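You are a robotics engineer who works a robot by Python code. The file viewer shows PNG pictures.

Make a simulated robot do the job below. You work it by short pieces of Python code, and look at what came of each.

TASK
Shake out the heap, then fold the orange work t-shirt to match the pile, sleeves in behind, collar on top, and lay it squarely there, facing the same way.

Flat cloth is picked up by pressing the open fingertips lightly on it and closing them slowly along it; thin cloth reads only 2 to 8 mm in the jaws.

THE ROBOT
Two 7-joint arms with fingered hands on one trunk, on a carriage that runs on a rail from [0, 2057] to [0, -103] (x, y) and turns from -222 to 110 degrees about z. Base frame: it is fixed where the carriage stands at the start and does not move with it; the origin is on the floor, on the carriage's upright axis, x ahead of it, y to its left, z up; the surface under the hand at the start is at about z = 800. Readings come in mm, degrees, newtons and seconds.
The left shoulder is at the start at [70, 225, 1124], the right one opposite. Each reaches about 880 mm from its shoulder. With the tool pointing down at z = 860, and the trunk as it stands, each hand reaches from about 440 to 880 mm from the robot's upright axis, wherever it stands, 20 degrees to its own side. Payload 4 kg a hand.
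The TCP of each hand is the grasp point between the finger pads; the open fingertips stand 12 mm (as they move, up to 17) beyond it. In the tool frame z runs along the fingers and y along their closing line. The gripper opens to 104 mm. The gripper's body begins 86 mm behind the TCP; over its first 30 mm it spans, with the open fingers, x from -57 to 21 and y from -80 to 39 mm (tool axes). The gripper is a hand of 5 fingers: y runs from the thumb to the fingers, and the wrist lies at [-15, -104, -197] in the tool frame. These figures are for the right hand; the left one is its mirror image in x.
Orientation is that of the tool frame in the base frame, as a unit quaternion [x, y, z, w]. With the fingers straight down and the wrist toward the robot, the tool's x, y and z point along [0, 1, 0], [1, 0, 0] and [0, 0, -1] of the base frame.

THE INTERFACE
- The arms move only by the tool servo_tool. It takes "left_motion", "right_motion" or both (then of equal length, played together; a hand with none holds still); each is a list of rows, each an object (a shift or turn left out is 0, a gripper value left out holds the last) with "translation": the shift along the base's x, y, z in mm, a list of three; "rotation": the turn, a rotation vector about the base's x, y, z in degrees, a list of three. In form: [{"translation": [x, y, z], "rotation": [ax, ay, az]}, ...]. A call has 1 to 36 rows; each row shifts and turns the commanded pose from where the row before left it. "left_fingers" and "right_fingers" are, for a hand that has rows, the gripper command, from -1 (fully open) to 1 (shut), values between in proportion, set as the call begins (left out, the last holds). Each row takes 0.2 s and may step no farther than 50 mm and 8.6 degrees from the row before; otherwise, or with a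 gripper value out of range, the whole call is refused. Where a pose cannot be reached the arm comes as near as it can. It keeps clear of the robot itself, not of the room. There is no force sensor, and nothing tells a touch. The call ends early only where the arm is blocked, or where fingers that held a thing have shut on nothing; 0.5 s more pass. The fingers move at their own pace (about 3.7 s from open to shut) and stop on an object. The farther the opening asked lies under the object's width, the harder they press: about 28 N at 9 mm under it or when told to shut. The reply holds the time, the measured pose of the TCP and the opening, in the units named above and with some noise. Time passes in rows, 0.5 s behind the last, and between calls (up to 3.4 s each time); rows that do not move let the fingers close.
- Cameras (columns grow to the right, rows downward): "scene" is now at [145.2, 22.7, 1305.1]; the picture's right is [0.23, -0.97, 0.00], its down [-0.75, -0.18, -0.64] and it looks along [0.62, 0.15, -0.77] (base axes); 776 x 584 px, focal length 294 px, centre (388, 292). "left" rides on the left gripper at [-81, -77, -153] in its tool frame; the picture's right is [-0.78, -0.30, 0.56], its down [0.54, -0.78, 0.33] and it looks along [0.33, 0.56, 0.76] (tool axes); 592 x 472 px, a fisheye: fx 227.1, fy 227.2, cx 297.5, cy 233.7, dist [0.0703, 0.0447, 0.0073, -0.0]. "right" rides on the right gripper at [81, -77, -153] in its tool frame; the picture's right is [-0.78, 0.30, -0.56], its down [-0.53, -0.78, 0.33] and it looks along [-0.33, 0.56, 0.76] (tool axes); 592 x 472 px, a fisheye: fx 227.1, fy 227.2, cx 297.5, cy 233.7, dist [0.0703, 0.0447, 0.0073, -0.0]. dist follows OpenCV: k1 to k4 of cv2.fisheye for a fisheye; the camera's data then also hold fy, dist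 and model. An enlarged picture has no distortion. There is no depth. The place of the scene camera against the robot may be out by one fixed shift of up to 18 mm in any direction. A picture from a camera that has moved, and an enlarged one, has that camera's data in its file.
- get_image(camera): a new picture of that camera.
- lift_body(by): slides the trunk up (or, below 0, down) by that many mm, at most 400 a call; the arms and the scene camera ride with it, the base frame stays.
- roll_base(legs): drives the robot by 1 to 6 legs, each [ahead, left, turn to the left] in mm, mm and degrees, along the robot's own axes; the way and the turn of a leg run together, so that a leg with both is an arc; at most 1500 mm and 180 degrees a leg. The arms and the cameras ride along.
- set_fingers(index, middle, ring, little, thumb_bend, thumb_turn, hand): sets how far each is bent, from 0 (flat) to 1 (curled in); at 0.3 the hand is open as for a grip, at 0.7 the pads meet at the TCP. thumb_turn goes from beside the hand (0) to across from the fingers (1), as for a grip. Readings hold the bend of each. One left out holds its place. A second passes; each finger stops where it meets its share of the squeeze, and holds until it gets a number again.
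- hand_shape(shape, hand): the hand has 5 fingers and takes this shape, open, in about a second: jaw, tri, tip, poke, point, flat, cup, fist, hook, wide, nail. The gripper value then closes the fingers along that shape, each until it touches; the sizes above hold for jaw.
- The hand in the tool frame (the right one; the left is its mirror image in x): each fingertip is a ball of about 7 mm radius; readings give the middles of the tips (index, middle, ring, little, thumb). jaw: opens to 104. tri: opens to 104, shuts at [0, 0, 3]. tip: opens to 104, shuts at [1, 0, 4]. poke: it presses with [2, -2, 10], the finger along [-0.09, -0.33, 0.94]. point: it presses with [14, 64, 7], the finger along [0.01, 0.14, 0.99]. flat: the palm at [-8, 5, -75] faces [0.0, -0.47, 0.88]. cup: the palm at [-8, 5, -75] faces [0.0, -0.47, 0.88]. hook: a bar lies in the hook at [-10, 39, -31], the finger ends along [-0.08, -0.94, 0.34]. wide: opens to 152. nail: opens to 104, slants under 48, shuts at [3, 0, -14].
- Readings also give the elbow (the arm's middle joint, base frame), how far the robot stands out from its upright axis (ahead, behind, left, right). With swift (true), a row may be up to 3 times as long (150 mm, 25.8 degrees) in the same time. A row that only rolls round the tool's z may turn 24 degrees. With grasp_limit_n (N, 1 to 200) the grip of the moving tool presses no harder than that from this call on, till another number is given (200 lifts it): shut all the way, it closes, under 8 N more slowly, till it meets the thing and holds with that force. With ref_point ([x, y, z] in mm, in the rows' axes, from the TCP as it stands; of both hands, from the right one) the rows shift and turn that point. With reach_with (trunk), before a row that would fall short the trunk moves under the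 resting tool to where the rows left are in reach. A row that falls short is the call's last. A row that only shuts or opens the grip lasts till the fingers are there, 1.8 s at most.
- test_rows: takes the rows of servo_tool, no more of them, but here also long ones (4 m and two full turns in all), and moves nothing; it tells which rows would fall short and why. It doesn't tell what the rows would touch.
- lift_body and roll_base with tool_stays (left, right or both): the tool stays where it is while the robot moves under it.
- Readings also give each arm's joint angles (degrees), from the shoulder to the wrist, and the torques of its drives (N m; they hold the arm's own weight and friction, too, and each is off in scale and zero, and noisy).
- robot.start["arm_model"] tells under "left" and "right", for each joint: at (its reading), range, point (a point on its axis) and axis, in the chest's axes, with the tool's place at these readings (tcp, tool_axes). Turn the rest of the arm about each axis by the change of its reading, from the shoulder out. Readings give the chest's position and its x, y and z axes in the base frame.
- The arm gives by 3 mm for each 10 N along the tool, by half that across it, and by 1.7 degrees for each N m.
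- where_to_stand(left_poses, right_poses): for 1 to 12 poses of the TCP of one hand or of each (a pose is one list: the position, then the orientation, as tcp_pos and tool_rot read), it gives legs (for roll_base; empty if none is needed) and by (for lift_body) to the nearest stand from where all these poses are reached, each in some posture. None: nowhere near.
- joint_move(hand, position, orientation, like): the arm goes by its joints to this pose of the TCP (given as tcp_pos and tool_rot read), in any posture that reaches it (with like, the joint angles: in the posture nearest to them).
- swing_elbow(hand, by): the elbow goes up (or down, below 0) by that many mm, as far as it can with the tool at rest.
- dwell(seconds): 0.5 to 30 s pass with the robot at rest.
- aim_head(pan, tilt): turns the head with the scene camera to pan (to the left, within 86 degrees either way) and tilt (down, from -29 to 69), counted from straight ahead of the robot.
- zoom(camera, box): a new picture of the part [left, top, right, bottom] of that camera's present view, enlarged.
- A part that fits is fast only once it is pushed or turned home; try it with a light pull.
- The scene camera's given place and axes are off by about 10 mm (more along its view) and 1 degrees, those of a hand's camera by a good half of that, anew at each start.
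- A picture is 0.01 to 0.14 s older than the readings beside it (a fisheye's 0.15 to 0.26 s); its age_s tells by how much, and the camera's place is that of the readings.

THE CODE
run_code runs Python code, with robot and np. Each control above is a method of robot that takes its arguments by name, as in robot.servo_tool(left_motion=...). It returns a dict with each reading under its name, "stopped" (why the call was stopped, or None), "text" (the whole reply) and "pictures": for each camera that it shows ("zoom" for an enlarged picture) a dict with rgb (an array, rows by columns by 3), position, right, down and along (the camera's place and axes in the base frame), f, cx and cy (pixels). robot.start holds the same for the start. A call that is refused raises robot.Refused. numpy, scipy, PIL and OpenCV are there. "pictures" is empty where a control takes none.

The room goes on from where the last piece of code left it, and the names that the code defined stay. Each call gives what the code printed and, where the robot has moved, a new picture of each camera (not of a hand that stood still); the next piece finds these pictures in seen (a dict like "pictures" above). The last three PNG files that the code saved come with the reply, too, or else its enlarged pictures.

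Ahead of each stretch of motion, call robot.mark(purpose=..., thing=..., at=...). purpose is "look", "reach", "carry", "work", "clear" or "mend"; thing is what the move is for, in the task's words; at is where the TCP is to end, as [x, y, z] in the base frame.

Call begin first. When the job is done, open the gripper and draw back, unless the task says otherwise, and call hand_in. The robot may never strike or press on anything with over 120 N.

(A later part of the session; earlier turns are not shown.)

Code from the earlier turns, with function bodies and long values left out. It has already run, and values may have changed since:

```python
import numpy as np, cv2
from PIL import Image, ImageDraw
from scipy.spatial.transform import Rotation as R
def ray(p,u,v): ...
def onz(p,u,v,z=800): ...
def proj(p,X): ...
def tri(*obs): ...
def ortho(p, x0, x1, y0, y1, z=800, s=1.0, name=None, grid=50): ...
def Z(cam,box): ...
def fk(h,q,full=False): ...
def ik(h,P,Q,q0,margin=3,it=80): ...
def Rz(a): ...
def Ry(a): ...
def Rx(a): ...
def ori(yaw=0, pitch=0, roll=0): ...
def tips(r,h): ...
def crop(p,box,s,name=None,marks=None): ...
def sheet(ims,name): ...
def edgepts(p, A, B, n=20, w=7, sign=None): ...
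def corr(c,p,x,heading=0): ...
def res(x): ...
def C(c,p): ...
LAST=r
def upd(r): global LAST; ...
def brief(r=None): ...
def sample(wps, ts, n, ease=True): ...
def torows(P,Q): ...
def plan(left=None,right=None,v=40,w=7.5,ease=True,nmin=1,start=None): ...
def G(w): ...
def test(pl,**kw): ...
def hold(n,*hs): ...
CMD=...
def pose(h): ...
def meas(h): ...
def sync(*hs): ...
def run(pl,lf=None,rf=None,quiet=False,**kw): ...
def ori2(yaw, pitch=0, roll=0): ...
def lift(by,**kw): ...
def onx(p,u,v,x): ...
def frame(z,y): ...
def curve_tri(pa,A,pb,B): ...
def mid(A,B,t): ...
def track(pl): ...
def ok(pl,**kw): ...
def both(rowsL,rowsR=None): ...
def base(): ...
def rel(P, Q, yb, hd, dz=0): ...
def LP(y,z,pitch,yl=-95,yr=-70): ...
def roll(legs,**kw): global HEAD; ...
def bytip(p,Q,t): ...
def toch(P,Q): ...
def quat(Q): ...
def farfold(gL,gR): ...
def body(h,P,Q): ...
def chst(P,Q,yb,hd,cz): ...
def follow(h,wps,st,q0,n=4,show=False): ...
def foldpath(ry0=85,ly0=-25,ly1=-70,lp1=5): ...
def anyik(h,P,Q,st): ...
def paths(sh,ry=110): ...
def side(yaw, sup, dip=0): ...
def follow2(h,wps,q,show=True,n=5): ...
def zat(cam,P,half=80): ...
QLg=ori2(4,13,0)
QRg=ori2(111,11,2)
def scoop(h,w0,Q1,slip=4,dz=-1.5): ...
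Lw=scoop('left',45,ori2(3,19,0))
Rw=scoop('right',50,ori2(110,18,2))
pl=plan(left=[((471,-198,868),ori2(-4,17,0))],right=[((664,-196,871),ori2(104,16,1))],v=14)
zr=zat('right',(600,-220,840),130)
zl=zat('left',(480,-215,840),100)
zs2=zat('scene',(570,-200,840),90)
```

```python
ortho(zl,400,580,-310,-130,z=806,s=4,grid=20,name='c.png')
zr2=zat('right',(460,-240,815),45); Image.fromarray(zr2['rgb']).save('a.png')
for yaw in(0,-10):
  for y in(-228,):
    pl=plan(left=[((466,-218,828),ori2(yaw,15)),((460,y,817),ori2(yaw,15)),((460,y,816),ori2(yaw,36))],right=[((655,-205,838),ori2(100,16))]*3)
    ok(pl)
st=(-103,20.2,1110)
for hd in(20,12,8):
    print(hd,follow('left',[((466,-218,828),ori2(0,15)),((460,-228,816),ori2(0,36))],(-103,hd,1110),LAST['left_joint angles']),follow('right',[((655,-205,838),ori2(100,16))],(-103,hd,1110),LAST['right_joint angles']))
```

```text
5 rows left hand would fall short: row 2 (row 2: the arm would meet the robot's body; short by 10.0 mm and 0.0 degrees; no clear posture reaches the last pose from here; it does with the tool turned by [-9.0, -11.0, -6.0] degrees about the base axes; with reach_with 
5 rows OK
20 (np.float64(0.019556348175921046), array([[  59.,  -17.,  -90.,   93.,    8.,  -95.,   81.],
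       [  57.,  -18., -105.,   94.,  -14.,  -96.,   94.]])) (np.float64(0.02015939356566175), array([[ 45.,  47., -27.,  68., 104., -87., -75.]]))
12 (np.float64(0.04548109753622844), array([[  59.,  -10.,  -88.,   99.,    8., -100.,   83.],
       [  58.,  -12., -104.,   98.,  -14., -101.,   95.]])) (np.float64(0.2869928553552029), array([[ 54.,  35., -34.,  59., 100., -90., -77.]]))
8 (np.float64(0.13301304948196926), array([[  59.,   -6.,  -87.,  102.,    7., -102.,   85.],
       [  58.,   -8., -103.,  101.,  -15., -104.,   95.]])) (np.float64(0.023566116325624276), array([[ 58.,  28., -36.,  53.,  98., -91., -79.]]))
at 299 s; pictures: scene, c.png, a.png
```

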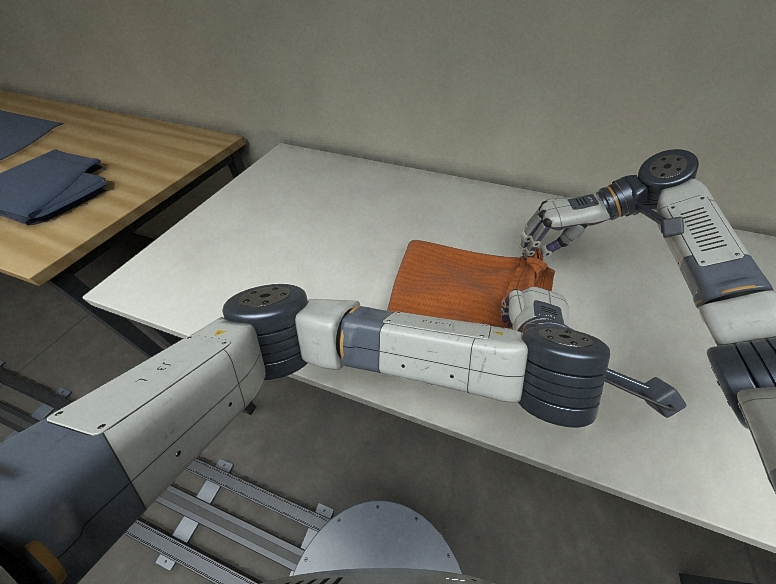

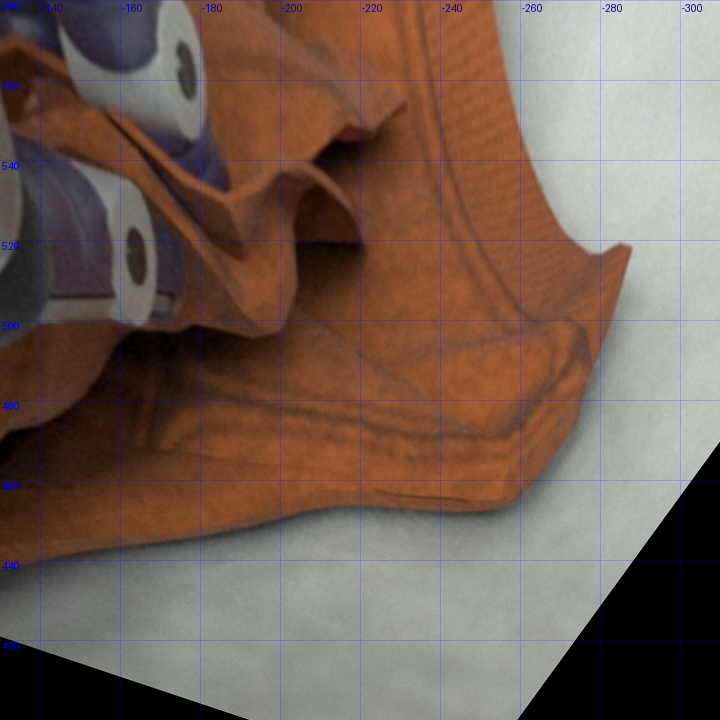

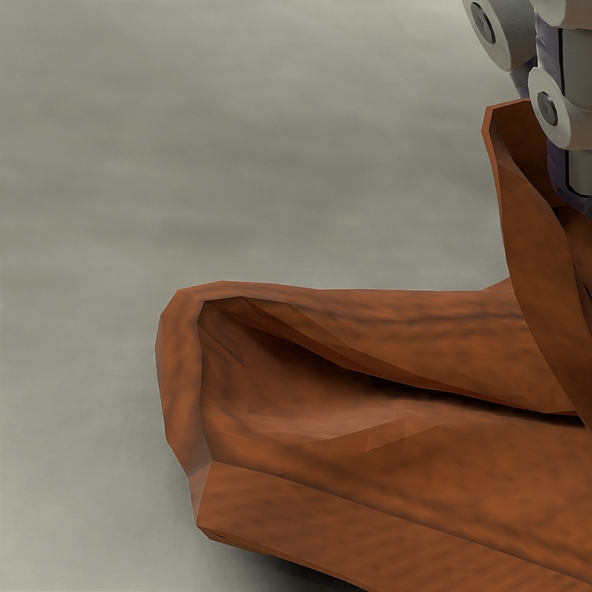

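```python
robot.mark(purpose='mend',thing='left grip on the shoulder of the folded t-shirt',at=[468,-232,815])
pl=plan(left=[((473,-222,833),ori2(-10,15))],right=[((657,-204,838),ori2(100,16))],v=14)
if ok(pl): r=run(pl,quiet=True)
pl=plan(left=[((469,-229,835),ori2(-10,14.5))],nmin=7,ease=False)
r=run(pl,lf=G(41))
zl=zat('left',(470,-230,820),80); Image.fromarray(zl['rgb']).save('b.png')
ortho(zl,400,580,-310,-130,z=806,s=4,grid=20,name='c.png')
zr2=zat('right',(470,-230,820),50); Image.fromarray(zr2['rgb']).save('a.png')
print(tips(r,'left').round(1))
```

```text
4 rows OK
t 302.1 stopped None base [-4.1, -103.3, 20.2] chest z 1110.7
  left [468.5, -228.6, 834.6] z [0.25, -0.05, -0.97] y [0.95, -0.17, 0.25] w 42.2 q [60.1, -15.4, -89.2, 94.6, 11.8, -86.4, 73.8] elb [289.0, 128.0, 950.0]
  right [657.5, -204.0, 838.0] z [-0.05, 0.27, -0.96] y [-0.17, 0.95, 0.27] w 0.0 q [45.1, 46.5, -27.0, 67.3, 104.0, -88.2, -75.2] elb [398.0, -450.0, 953.0]
  meas-cmd {'left': [-0.5, 0.4, -0.4], 'right': [0.5, -0.0, 0.0]}
[[ 494.3 -239.9  837.6]
 [ 497.9 -222.1  837.5]
 [ 499.9 -205.9  841.2]
 [ 501.6 -191.5  853.5]
 [ 441.7 -223.6  824.2]]
at 302 s; pictures: scene, right, left, b.png, c.png, a.png
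```

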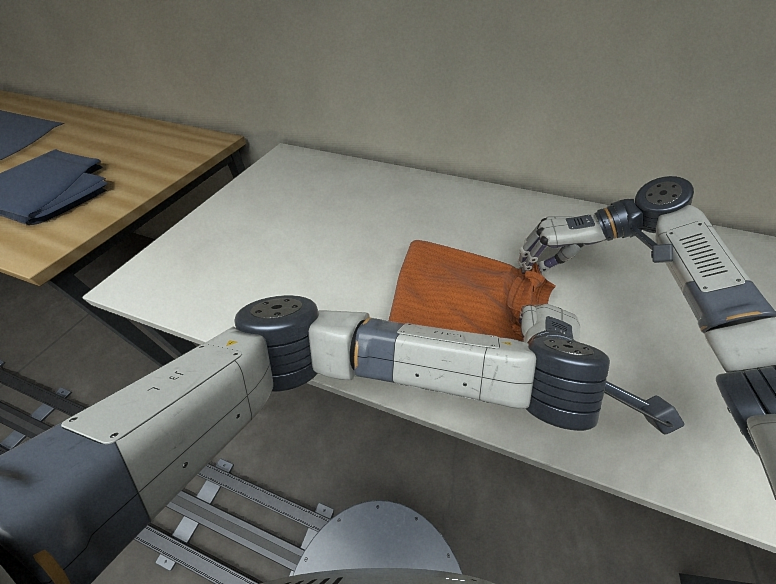

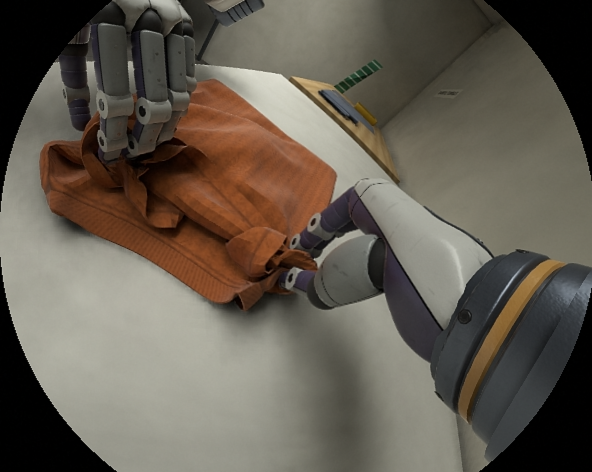

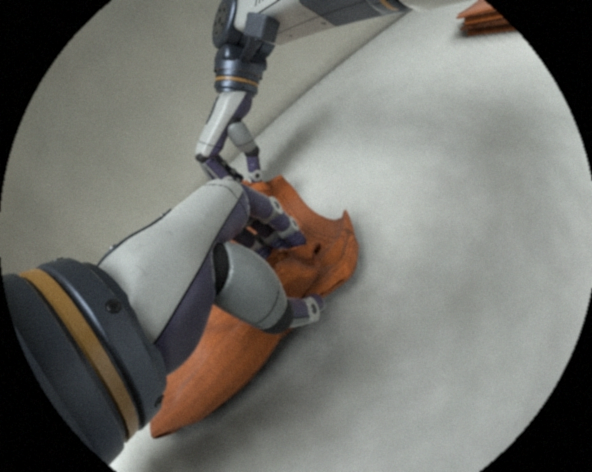

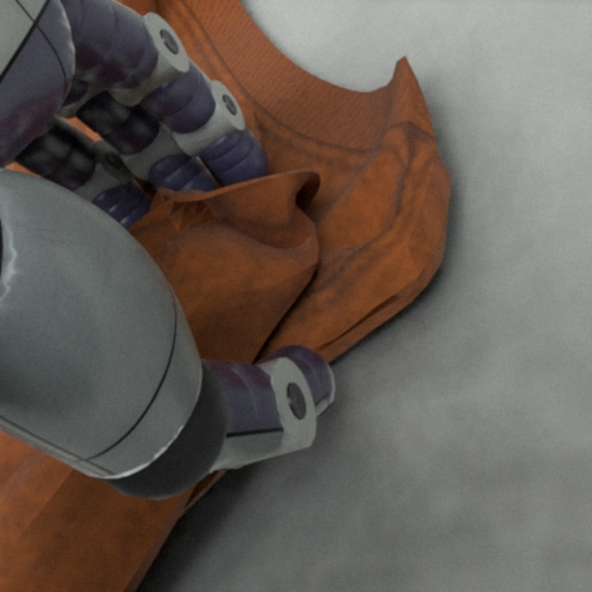

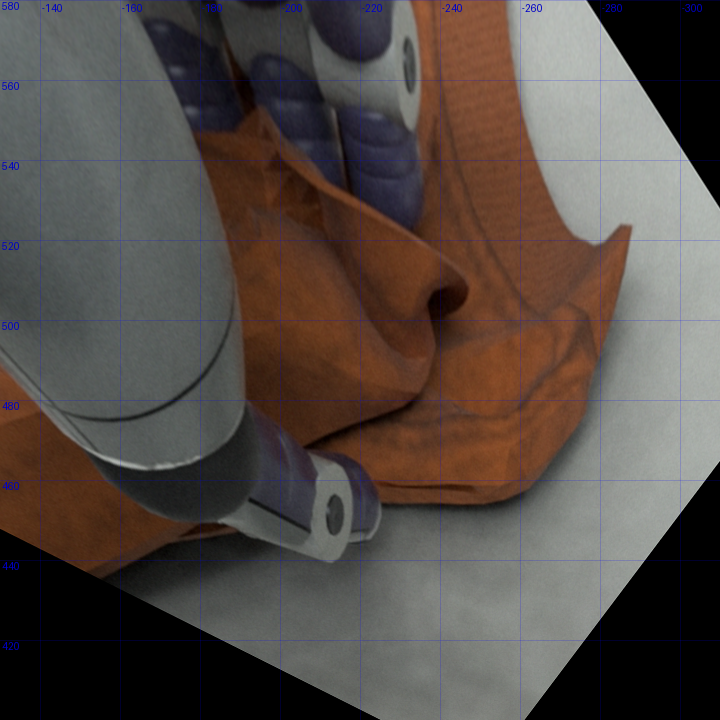

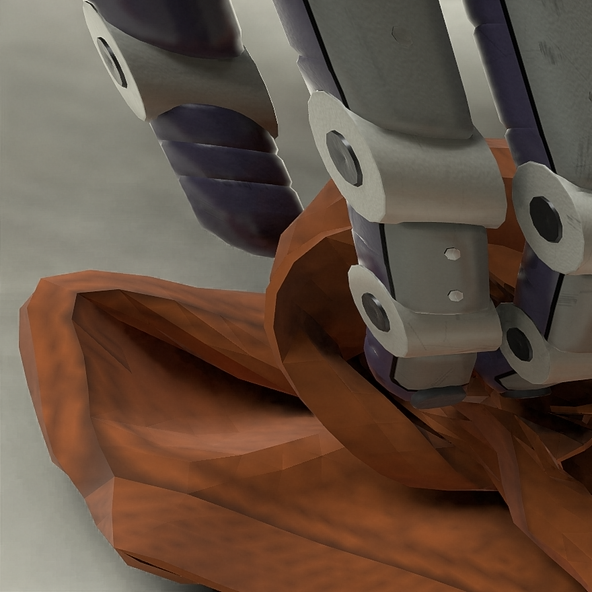

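```python
pl=plan(left=[((470,-232,815),ori2(-10,14.5))],v=8)
if ok(pl):
    r=run(pl); print(tips(r,'left').round(1))
    pl=plan(left=[((470,-232,815),ori2(-10,21)),((470,-232,813.5),ori2(-10,34))],nmin=7,ease=False)
    # keep the tilt in step with the closing: slow at first, faster at the end
    Qs=[ori2(-10,p) for p in(14.5,16,18,20.5,23.5,27,31,34)]; Ps=np.array([[470,-232,z] for z in(815,815,815,815,814.7,814.3,813.9,813.5)])
    pl={'left_motion':torows(Ps,R.from_matrix(Qs))+[{'translation':[0,0,0],'rotation':[0,0,0]}]*3}
    if ok(pl):
        r=run(pl,lf=1); print(tips(r,'left').round(1))
zl=zat('left',(470,-230,820),80); Image.fromarray(zl['rgb']).save('b.png')
zr2=zat('right',(470,-230,820),50); Image.fromarray(zr2['rgb']).save('a.png')
```

```text
3 rows OK
t 303.5 stopped None base [-4.1, -103.2, 20.2] chest z 1111.3
  left [468.2, -231.6, 819.3] z [0.25, -0.05, -0.97] y [0.95, -0.17, 0.25] w 42.2 q [59.3, -15.6, -91.1, 92.9, 10.8, -84.4, 75.0] elb [286.0, 126.0, 946.0]
  right [656.6, -203.7, 838.2] z [-0.05, 0.27, -0.96] y [-0.17, 0.95, 0.27] w 0.0 q [45.0, 46.4, -27.0, 67.2, 103.9, -88.1, -75.3] elb [398.0, -450.0, 954.0]
  meas-cmd {'left': [-1.8, 0.4, 4.3], 'right': [-0.4, 0.3, 0.2]}
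[[ 493.9 -242.9  822.4]
 [ 497.6 -225.2  822.3]
 [ 499.7 -209.   825.9]
 [ 501.3 -194.5  838.2]
 [ 441.9 -225.7  809.7]]
10 rows OK
t 306.1 stopped None base [-4.1, -103.3, 20.2] chest z 1110.1
  left [468.5, -232.5, 817.8] z [0.55, -0.1, -0.83] y [0.81, -0.15, 0.56] w 0.0 q [48.0, -11.7, -95.2, 96.7, -19.7, -80.3, 77.8] elb [247.0, 135.0, 889.0]
  right [657.0, -204.0, 837.9] z [-0.05, 0.27, -0.96] y [-0.17, 0.95, 0.27] w 0.0 q [45.1, 46.5, -27.0, 67.3, 104.0, -88.2, -75.2] elb [398.0, -450.0, 953.0]
  meas-cmd {'left': [-1.5, -0.5, 4.3], 'right': [0.0, -0.0, -0.1]}
[[ 476.6 -241.2  818.9]
 [ 479.7 -223.8  818.5]
 [ 476.9 -206.   819.2]
 [ 471.8 -189.7  829.6]
 [ 461.2 -233.1  810.4]]
at 307 s; pictures: scene, left, b.png, a.png
```

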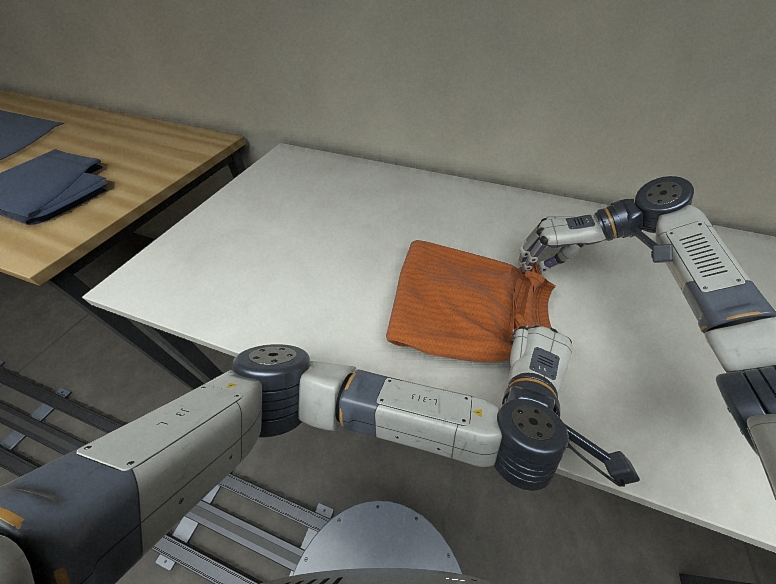

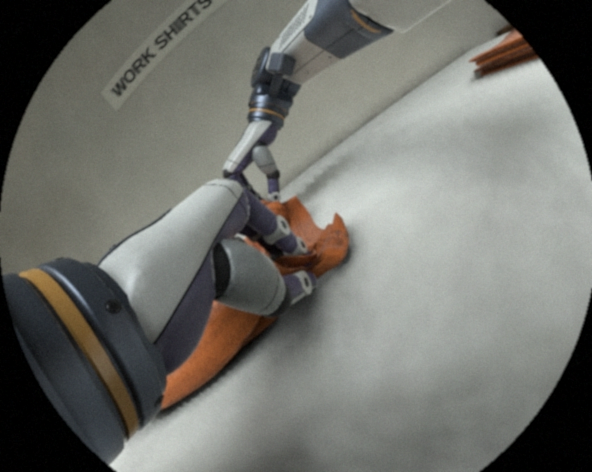

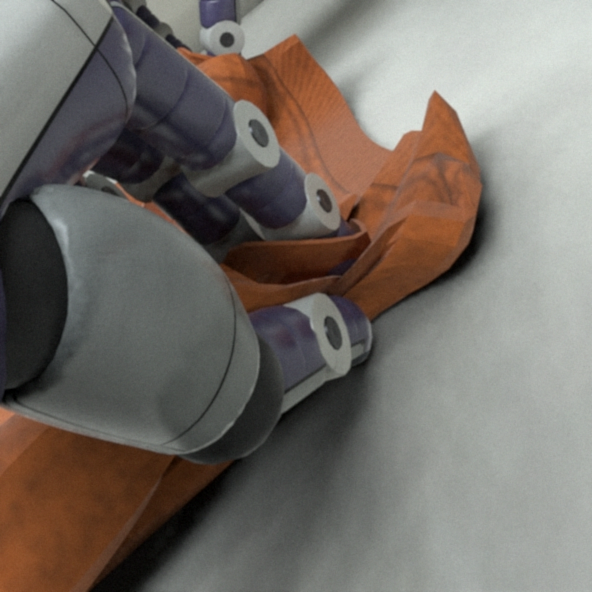

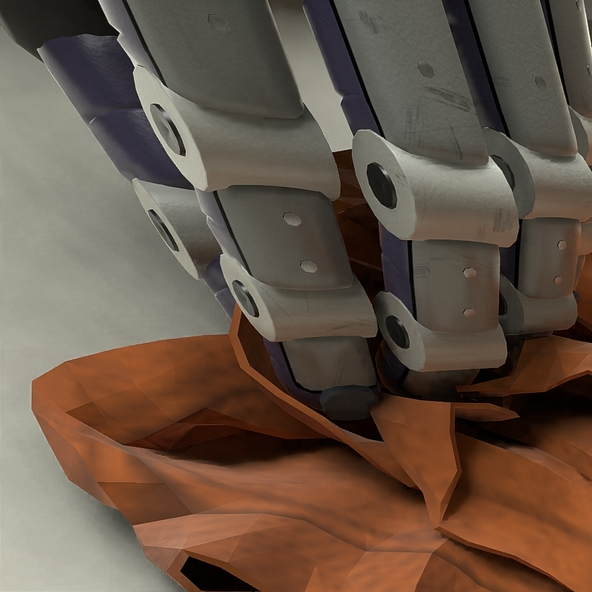

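```python
U=np.array([np.cos(np.radians(8.7)),np.sin(np.radians(8.7)),0]); V=np.array([-U[1],U[0],0]); N0=np.array([376,-825,0.])
def pp(s,v,z): return N0+U*s+V*v+[0,0,z]
th=-47
def at20(P,Q,hd=th,dz=0):
    M=Rz(20.2-hd); b=np.array([-4,-103,0.]); return b+M@(np.array(P,float)-b)+[0,0,dz],M@Q
for ry,rp in((-25,35),(-35,30),(-40,25),(-30,45)):
  for th in(-42,-47):
    s1=(-103,th,1010)
    TL=(pp(5,100,1112),side(-70,88,18)); TR=(pp(5,-95,1115),ori2(ry,rp))
    print(ry,rp,th,ik('left',*chst(*TL,*s1),[70,-12,-57,73,-21,-95,137])[1].round(1),[x.round() for x in ik('right',*chst(*TR,*s1),[95,8,-50,30,52,-45,1])])
for th in(-42,-47,-52):
  for sup,dip in((140,12),(155,12),(165,8)):
    s1=(-103,th,1010)
    print(th,sup,dip,[x.round() for x in ik('left',*chst(pp(270,100,866),side(-62,sup,dip),*s1),[66,-10,3,48,-16,-75,160])])
```

```text
-25 35 -42 5.2 [array([ 98.,  27., -40.,  31.,  71., -54., -25.]), np.float64(0.0)]
-25 35 -47 0.3 [array([106.,  13., -37.,   7.,  75., -50., -40.]), np.float64(2.0)]
-35 30 -42 5.2 [array([ 99.,  26., -45.,  34.,  59., -56.,  -8.]), np.float64(0.0)]
-35 30 -47 0.3 [array([105.,  13., -44.,  14.,  62., -50., -18.]), np.float64(0.0)]
-40 25 -42 5.2 [array([104.,  21., -48.,  25.,  55., -58.,  -5.]), np.float64(0.0)]
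-40 25 -47 0.3 [array([109.,   9., -49.,   8.,  60., -52., -12.]), np.float64(66.0)]
-30 45 -42 5.2 [array([ 88.,  34., -41.,  50.,  65., -42., -10.]), np.float64(0.0)]
-30 45 -47 0.3 [array([ 91.,  25., -41.,  42.,  67., -40., -15.]), np.float64(0.0)]
-42 140 12 [array([ 69., -20., -13.,  34., -24., -61., 165.]), np.float64(0.0)]
-42 155 12 [array([ 72., -20.,  -7.,  32., -17., -63., 169.]), np.float64(0.0)]
-42 165 8 [array([ 69., -20.,  -1.,  38., -14., -61., 169.]), np.float64(3.0)]
-47 140 12 [array([ 63., -16.,  -9.,  46., -27., -66., 161.]), np.float64(0.0)]
-47 155 12 [array([ 66., -17.,  -2.,  45., -20., -69., 165.]), np.float64(0.0)]
-47 165 8 [array([ 64., -17.,   2.,  49., -16., -67., 167.]), np.float64(0.0)]
-52 140 12 [array([ 59., -11.,  -7.,  56., -26., -71., 158.]), np.float64(0.0)]
-52 155 12 [array([ 61., -12.,  -0.,  55., -20., -73., 162.]), np.float64(0.0)]
-52 165 8 [array([ 60., -13.,   4.,  58., -16., -71., 165.]), np.float64(0.0)]
at 307 s; pictures: none, as the robot has not moved
```

```python
robot.mark(purpose='carry',thing='folded orange t-shirt',at=[660,-196,900])
pl=plan(left=[((470,-222,897),side(-12,12,55))],right=[((660,-196,900),ori2(90,16))],v=16)
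if ok(pl): r=run(pl)
zr=zat('right',(560,-220,860),130); Image.fromarray(zr['rgb']).save('a.png')
zl=zat('left',(490,-215,860),110); Image.fromarray(zl['rgb']).save('b.png')
```

```text
6 rows OK
t 308.3 stopped None base [-4.1, -103.3, 20.2] chest z 1110.7
  left [469.4, -221.9, 896.7] z [0.56, -0.12, -0.82] y [0.83, 0.04, 0.56] w 0.0 q [49.0, -15.2, -87.0, 102.5, -18.5, -92.0, 76.9] elb [255.0, 117.0, 899.0]
  right [659.9, -195.5, 899.7] z [-0.0, 0.27, -0.96] y [-0.0, 0.96, 0.27] w 0.0 q [45.5, 50.4, -24.3, 78.0, 102.5, -82.5, -58.9] elb [393.0, -469.0, 967.0]
  meas-cmd {'left': [-0.6, 0.1, -0.3], 'right': [-0.1, 0.5, -0.3]}
at 309 s; pictures: scene, right, left, a.png, b.png
```

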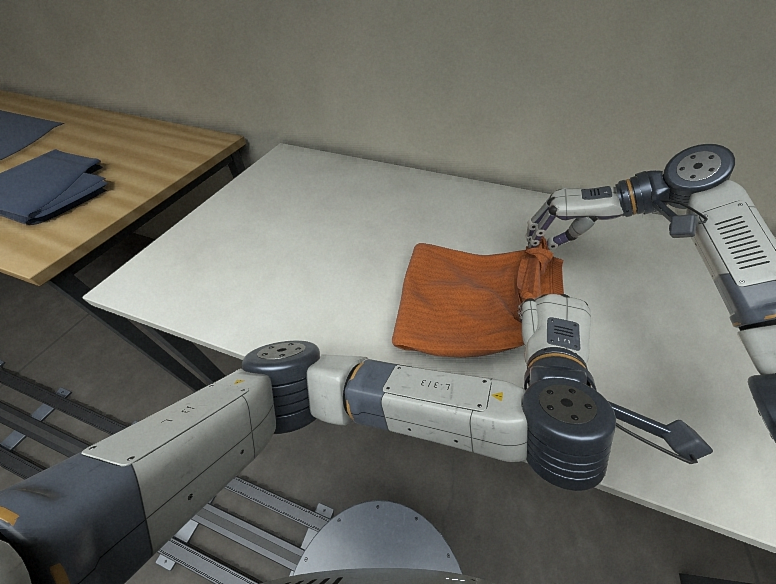

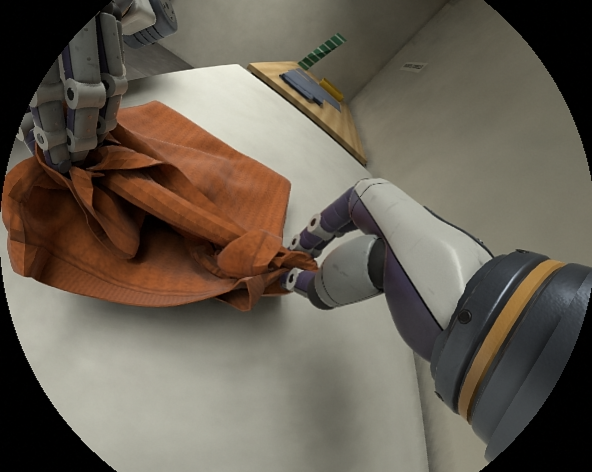

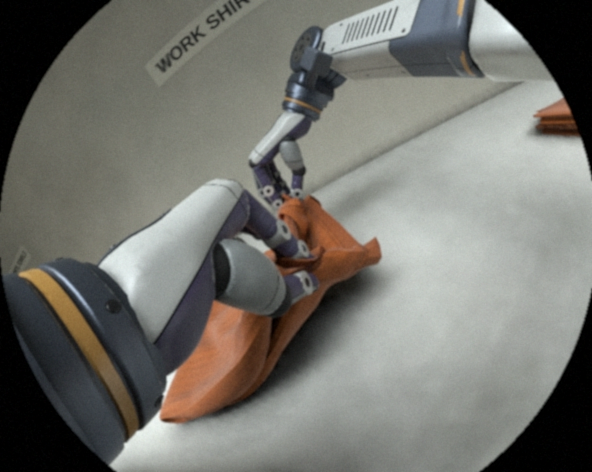

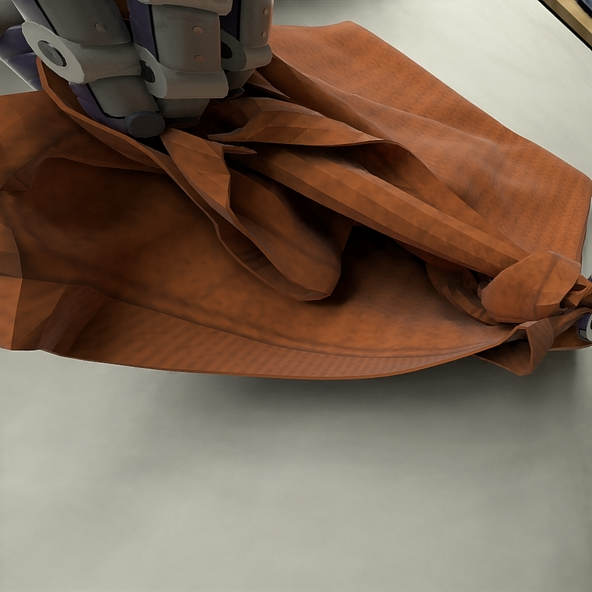

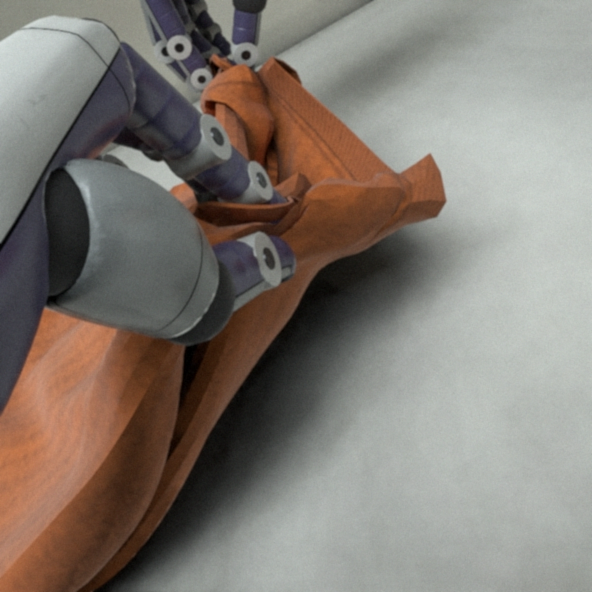

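```python
th=-46
TL=at20(pp(5,122,1200),side(-70,88,20),th); TR=at20(pp(5,-73,1203),ori2(-28,36),th)
print(TL[0],TR[0])
Lw=[((490,-130,1035),side(-14,45,42)),((560,-45,1160),side(-10,75,28)),TL]
Rw=[((682,-118,1038),ori2(70,20)),((754,-58,1163),ori2(50,28)),TR]
robot.mark(purpose='carry',thing='folded orange t-shirt',at=TR[0].tolist())
pl=plan(left=Lw,right=Rw,v=28)
tr=track(pl); print(np.linalg.norm(tr['left']-tr['right'],axis=1).round())
if ok(pl): r=run(pl)
zs=zat('scene',(780,-30,1060),170); Image.fromarray(zs['rgb']).save('c.png')
```

```text
[ 693.5  -10.1 1200. ] [ 881.7  -60.9 1203. ]
[192. 192. 192. 192. 192. 192. 192. 193. 193. 193. 194. 194. 195. 195.
 195. 195. 195. 195. 195.]
19 rows OK
t 313.3 stopped None base [-4.1, -103.2, 20.2] chest z 1112.9
  left [692.5, -9.7, 1199.8] z [0.94, -0.06, -0.34] y [0.08, 1.0, 0.03] w 0.0 q [90.4, -15.6, -64.2, 66.5, 1.1, -99.6, 144.3] elb [329.0, 144.0, 1124.0]
  right [881.7, -60.0, 1202.6] z [0.46, 0.36, -0.81] y [0.63, 0.5, 0.59] w 0.0 q [90.1, 24.4, -35.9, 44.6, 60.4, -53.0, -13.0] elb [483.0, -301.0, 1130.0]
  meas-cmd {'left': [-1.0, 0.4, -0.2], 'right': [-0.0, 0.9, -0.4]}
at 314 s; pictures: scene, right, left, c.png
```

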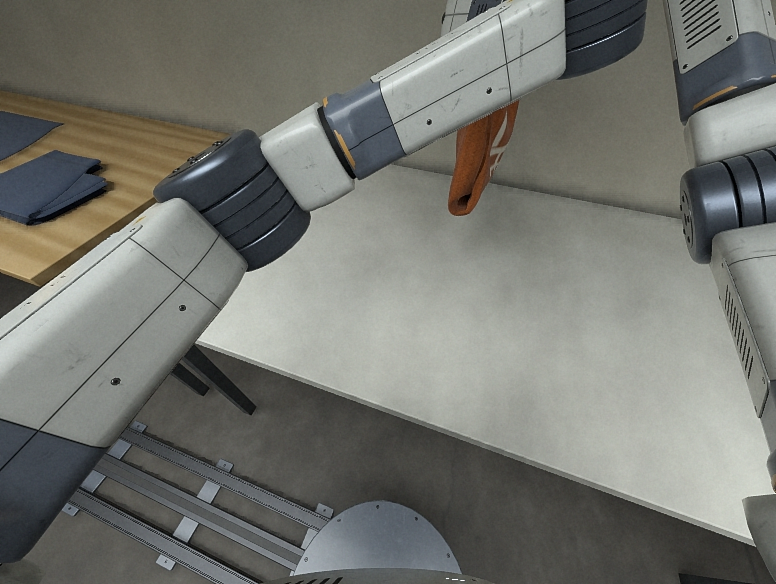

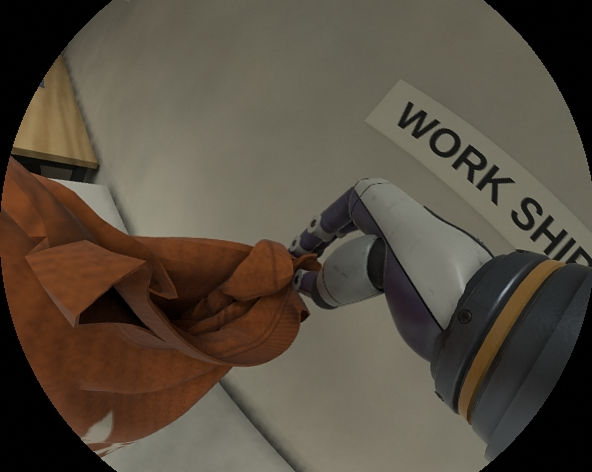

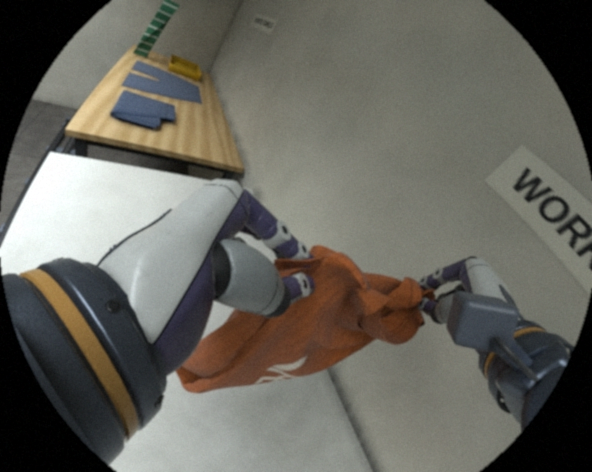

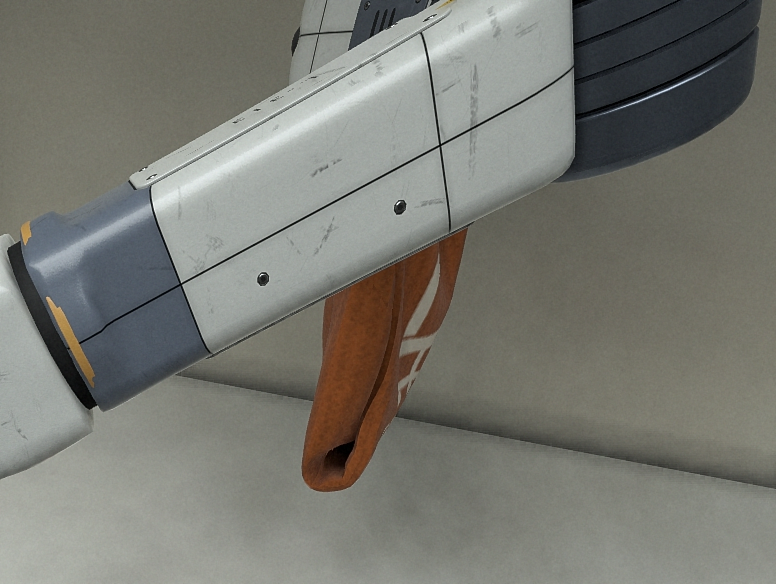

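```python
robot.mark(purpose='carry',thing='folded orange t-shirt to the pile',at=pp(5,-73,1203).tolist())
r=roll([[0,0,-66.2]])
zs=zat('scene',(520,-800,850),130); Image.fromarray(zs['rgb']).save('c.png')
```

```text
t 317.1 stopped None base [5.2, -99.8, -46.7] chest z 1112.5
  left [358.9, -700.5, 1199.6] z [0.32, -0.89, -0.34] y [0.94, 0.33, 0.04] w 0.0 q [90.5, -15.6, -64.2, 66.2, 1.1, -99.5, 144.2] elb [355.0, -305.0, 1124.0]
  right [387.3, -893.6, 1201.9] z [0.52, -0.28, -0.81] y [0.71, -0.38, 0.59] w 0.0 q [89.9, 24.5, -35.9, 45.0, 60.3, -52.9, -12.8] elb [8.0, -624.0, 1128.0]
at 318 s; pictures: scene, right, left, c.png
```

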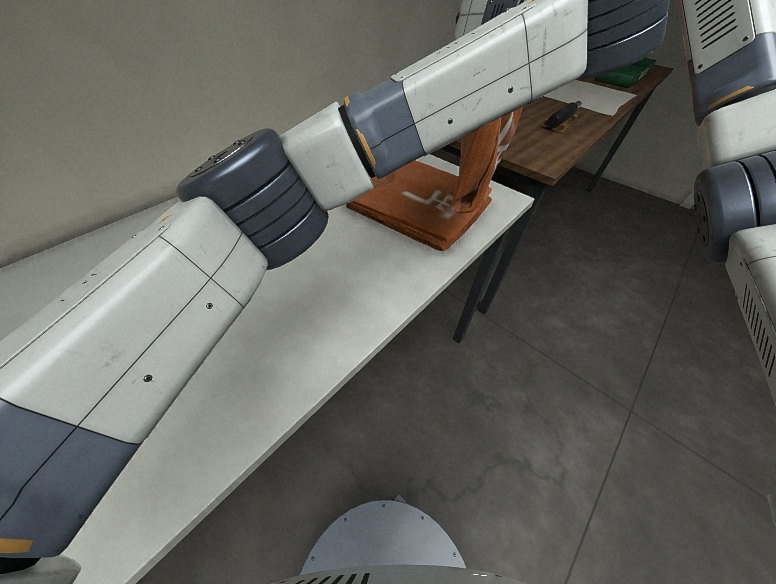

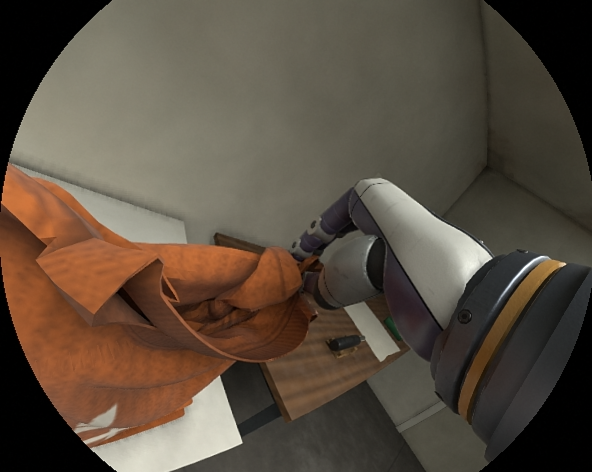

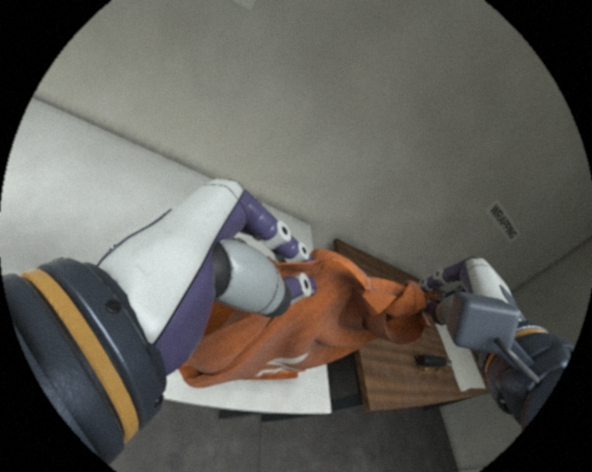

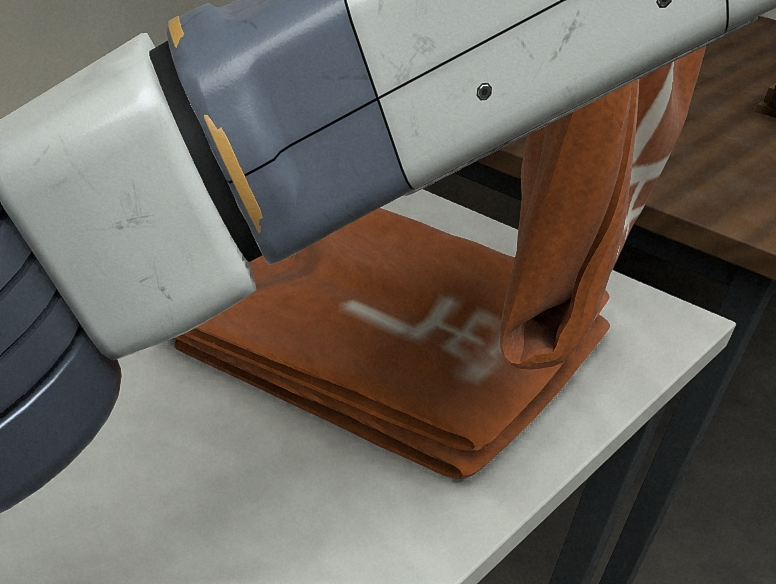

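```python
zs=zat('scene',(400,-740,870),55); Image.fromarray(zs['rgb']).save('a.png')
zl=zat('left',(370,-780,870),85); Image.fromarray(zl['rgb']).save('b.png')
zr=zat('right',(380,-880,870),100); Image.fromarray(zr['rgb']).save('c.png')
for n,z in(('s',zs),('l',zl),('r',zr)):
    print(n,z['position'].round(),proj(z,np.array([[357,-690,828],[395,-960,828],[355,-660,925],[395,-935,925],[668,-644,828.]])).round().tolist())
```

```text
s [ 106. -221. 1282.] [[386.0, 526.0], [709.0, 151.0], [383.0, 322.0], [749.0, -66.0], [-350.0, 205.0]]
l [ 248. -616. 1316.] [[173.0, 265.0], [518.0, 246.0], [156.0, 218.0], [563.0, 208.0], [237.0, -111.0]]
r [ 293. -755. 1275.] [[-214.0, 599.0], [477.0, 221.0], [-647.0, 740.0], [496.0, 185.0], [100.0, 2.0]]
at 319 s; pictures: a.png, b.png, c.png
```

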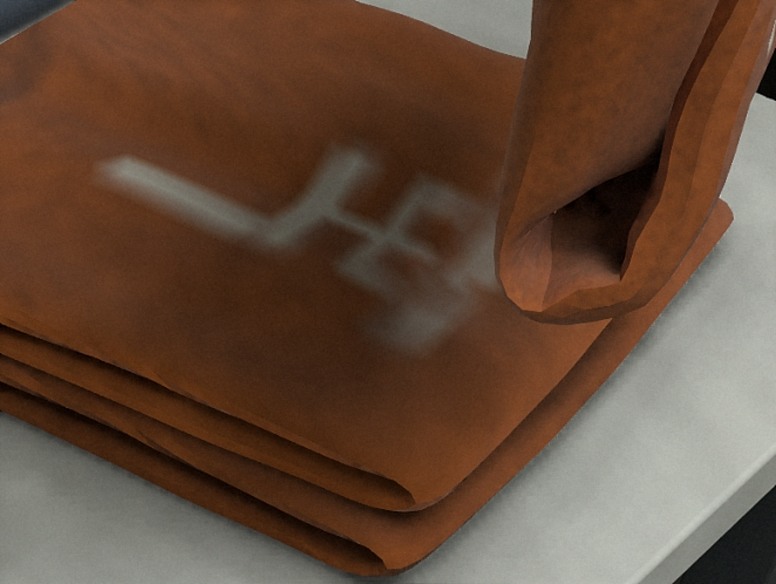

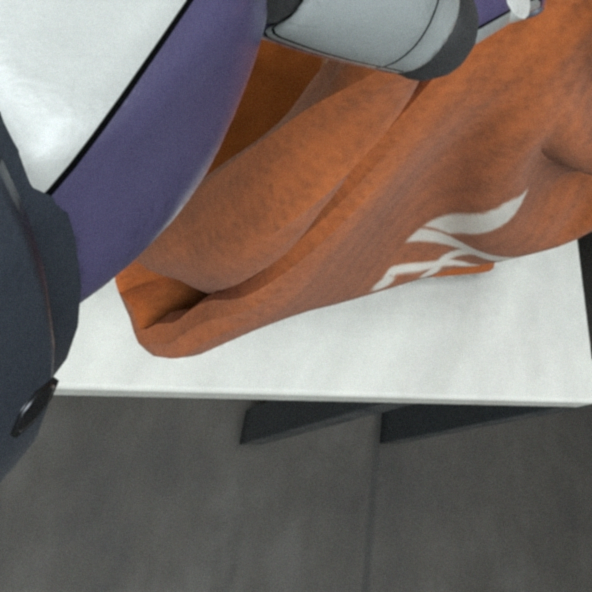

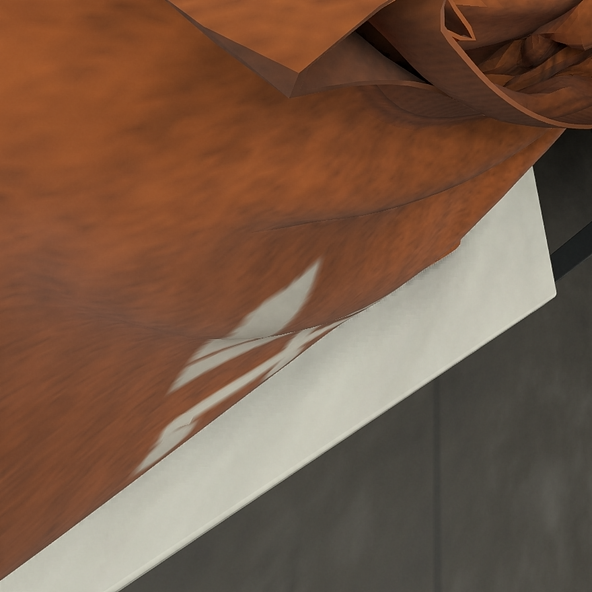

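```python
print('pile NL top',onz(zs,425,503,822).round(),'NL bottom',onz(zs,392,570,805).round(),'NR',onz(zs,728,208,808).round())
print('table corner r',onz(zr,556,293,800).round(),'l',onz(zl,591,405,800).round(), tri((zr,556,293),(zl,591,405)))
zs1=zat('scene',(450,-800,850),110); Image.fromarray(zs1['rgb']).save('a.png')
zl=zat('left',(370,-780,870),85); Image.fromarray(zl['rgb']).save('b.png')
zs=zat('scene',(400,-740,870),55); Image.fromarray(zs['rgb']).save('c.png')
print(robot.get_image(camera='scene')['text'])
```

```text
pile NL top [ 357. -715.  822.] NL bottom [ 355. -697.  805.] NR [ 381. -961.  808.]
table corner r [  304. -1054.   800.] l [  298. -1044.   800.] (array([  304.5, -1090.8,   742.2]), [1.5, 1.5])
taken
at 319 s; pictures: a.png, b.png, c.png
```

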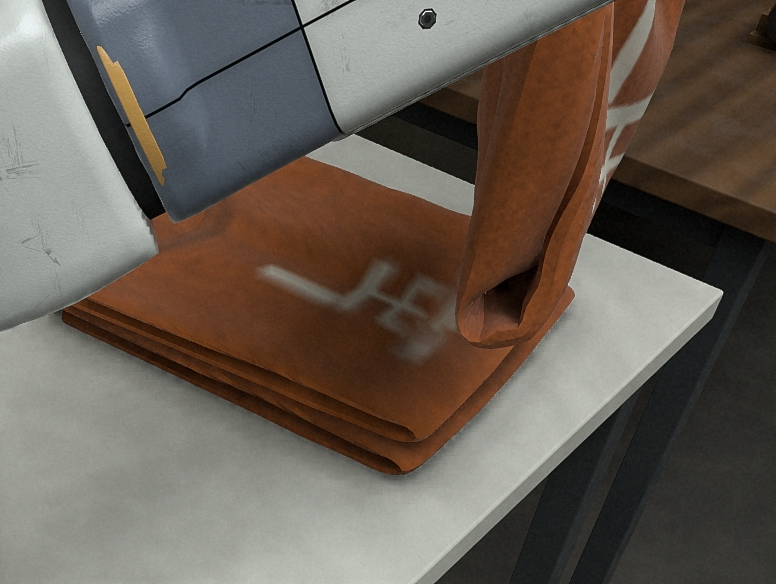

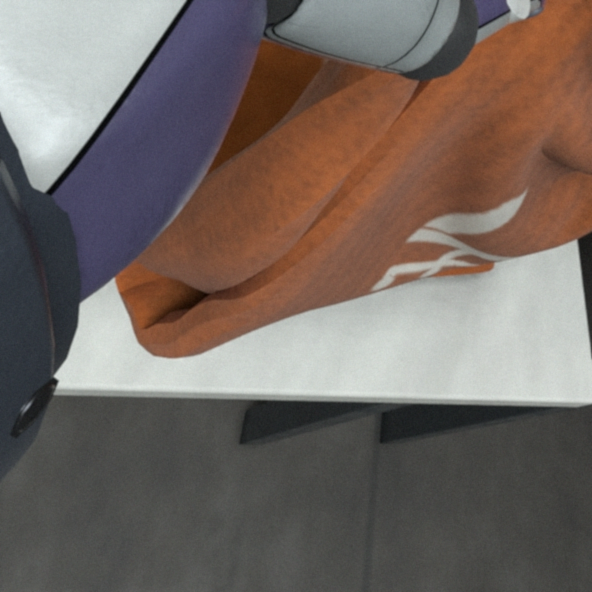

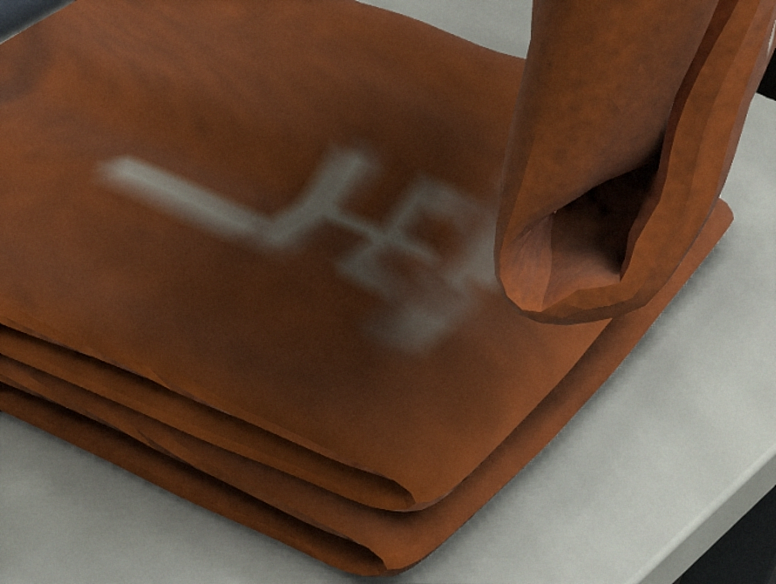

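```python
print('table corner',onz(zs1,722,293,800).round(1),'front edge',onz(zs1,412,583,800).round(1),'end edge',onz(zs1,592,235,800).round(1),onz(zs1,335,142,800).round(1))
for k,(uv,z) in {'NL bot':((403,472),803),'NL top':((420,441),816),'FL bot':((63,320),803),'NR bot':((575,297),808),'left edge top mid':((240,355),828),'left edge top near':((395,419),828),'left edge top far':((90,296),828),'right edge':((470,215),828),'right edge2':((310,158),828),'near edge top':((480,383),824)}.items():
    P=onz(zs1,*uv,z); print(k,P.round(),'s,v',((P-N0)@U).round(),((P-N0)@V).round())
for k,a,b in(('hole top',(665,155),(208,293)),('hole corner',(620,278),(137,330)),('loop left',(555,212),(124,290))):
    X,e=tri((zs,*a),(zl,*b)); print(k,X.round(),e,'s,v',((X-N0)@U).round(),((X-N0)@V).round())
for h in CMD: print(h,((CMD[h][0]-N0)@U).round(),((CMD[h][0]-N0)@V).round())
print('left cam: table front',onz(zl,60,390,800).round(),onz(zl,580,402,800).round(),'pile NR',onz(zl,494,268,808).round(),'right cam pile NR',onz(zr,461,243,808).round())
```

```text
table corner [  294.2 -1056.8   800. ] front edge [ 294.3 -622.8  800. ] end edge [  416.  -1060.8   800. ] [  680.5 -1035.4   800. ]
NL bot [ 356. -698.  803.] s,v -0.0 128.0
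NL top [ 359. -718.  816.] s,v -0.0 108.0
FL bot [ 651. -656.  803.] s,v 297.0 126.0
NR bot [ 374. -955.  808.] s,v -21.0 -128.0
left edge top mid [ 500. -692.  828.] s,v 143.0 112.0
left edge top near [ 378. -712.  828.] s,v 19.0 111.0
left edge top far [ 631. -668.  828.] s,v 275.0 117.0
right edge [ 488. -968.  828.] s,v 89.0 -158.0
right edge2 [ 645. -949.  828.] s,v 247.0 -163.0
near edge top [ 360. -790.  824.] s,v -11.0 37.0
hole top [ 305. -684.  991.] [7.0, 7.0] s,v -49.0 150.0
hole corner [ 297. -664.  968.] [5.2, 5.2] s,v -53.0 171.0
loop left [ 310. -651.  987.] [2.0, 2.0] s,v -39.0 182.0
left 2.0 126.0
right 1.0 -70.0
left cam: table front [ 300. -654.  800.] [  299. -1032.   800.] pile NR [ 382. -948.  808.] right cam pile NR [ 385. -951.  808.]
at 319 s; pictures: none, as the robot has not moved
```

```python
a=seen['left']['rgb']; b=robot.get_image(camera='left')['pictures']['left']['rgb']
c=seen['scene']['rgb']; d=robot.get_image(camera='scene')['pictures']['scene']['rgb']
S=Image.new('RGB',(1400,1100))
S.paste(Image.fromarray(a[220:440,130:410]).resize((700,550)),(0,0)); S.paste(Image.fromarray(b[220:440,130:410]).resize((700,550)),(700,0))
S.paste(Image.fromarray(c[90:266,330:554]).resize((700,550)),(0,550)); S.paste(Image.fromarray(d[90:266,330:554]).resize((700,550)),(700,550)); S.save('a.png')
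print([ (k,v.get('age_s')) for k,v in seen.items()])
```

```text
[('scene', 0.02), ('right', 0.168), ('left', 0.193)]
at 319 s; pictures: a.png
```

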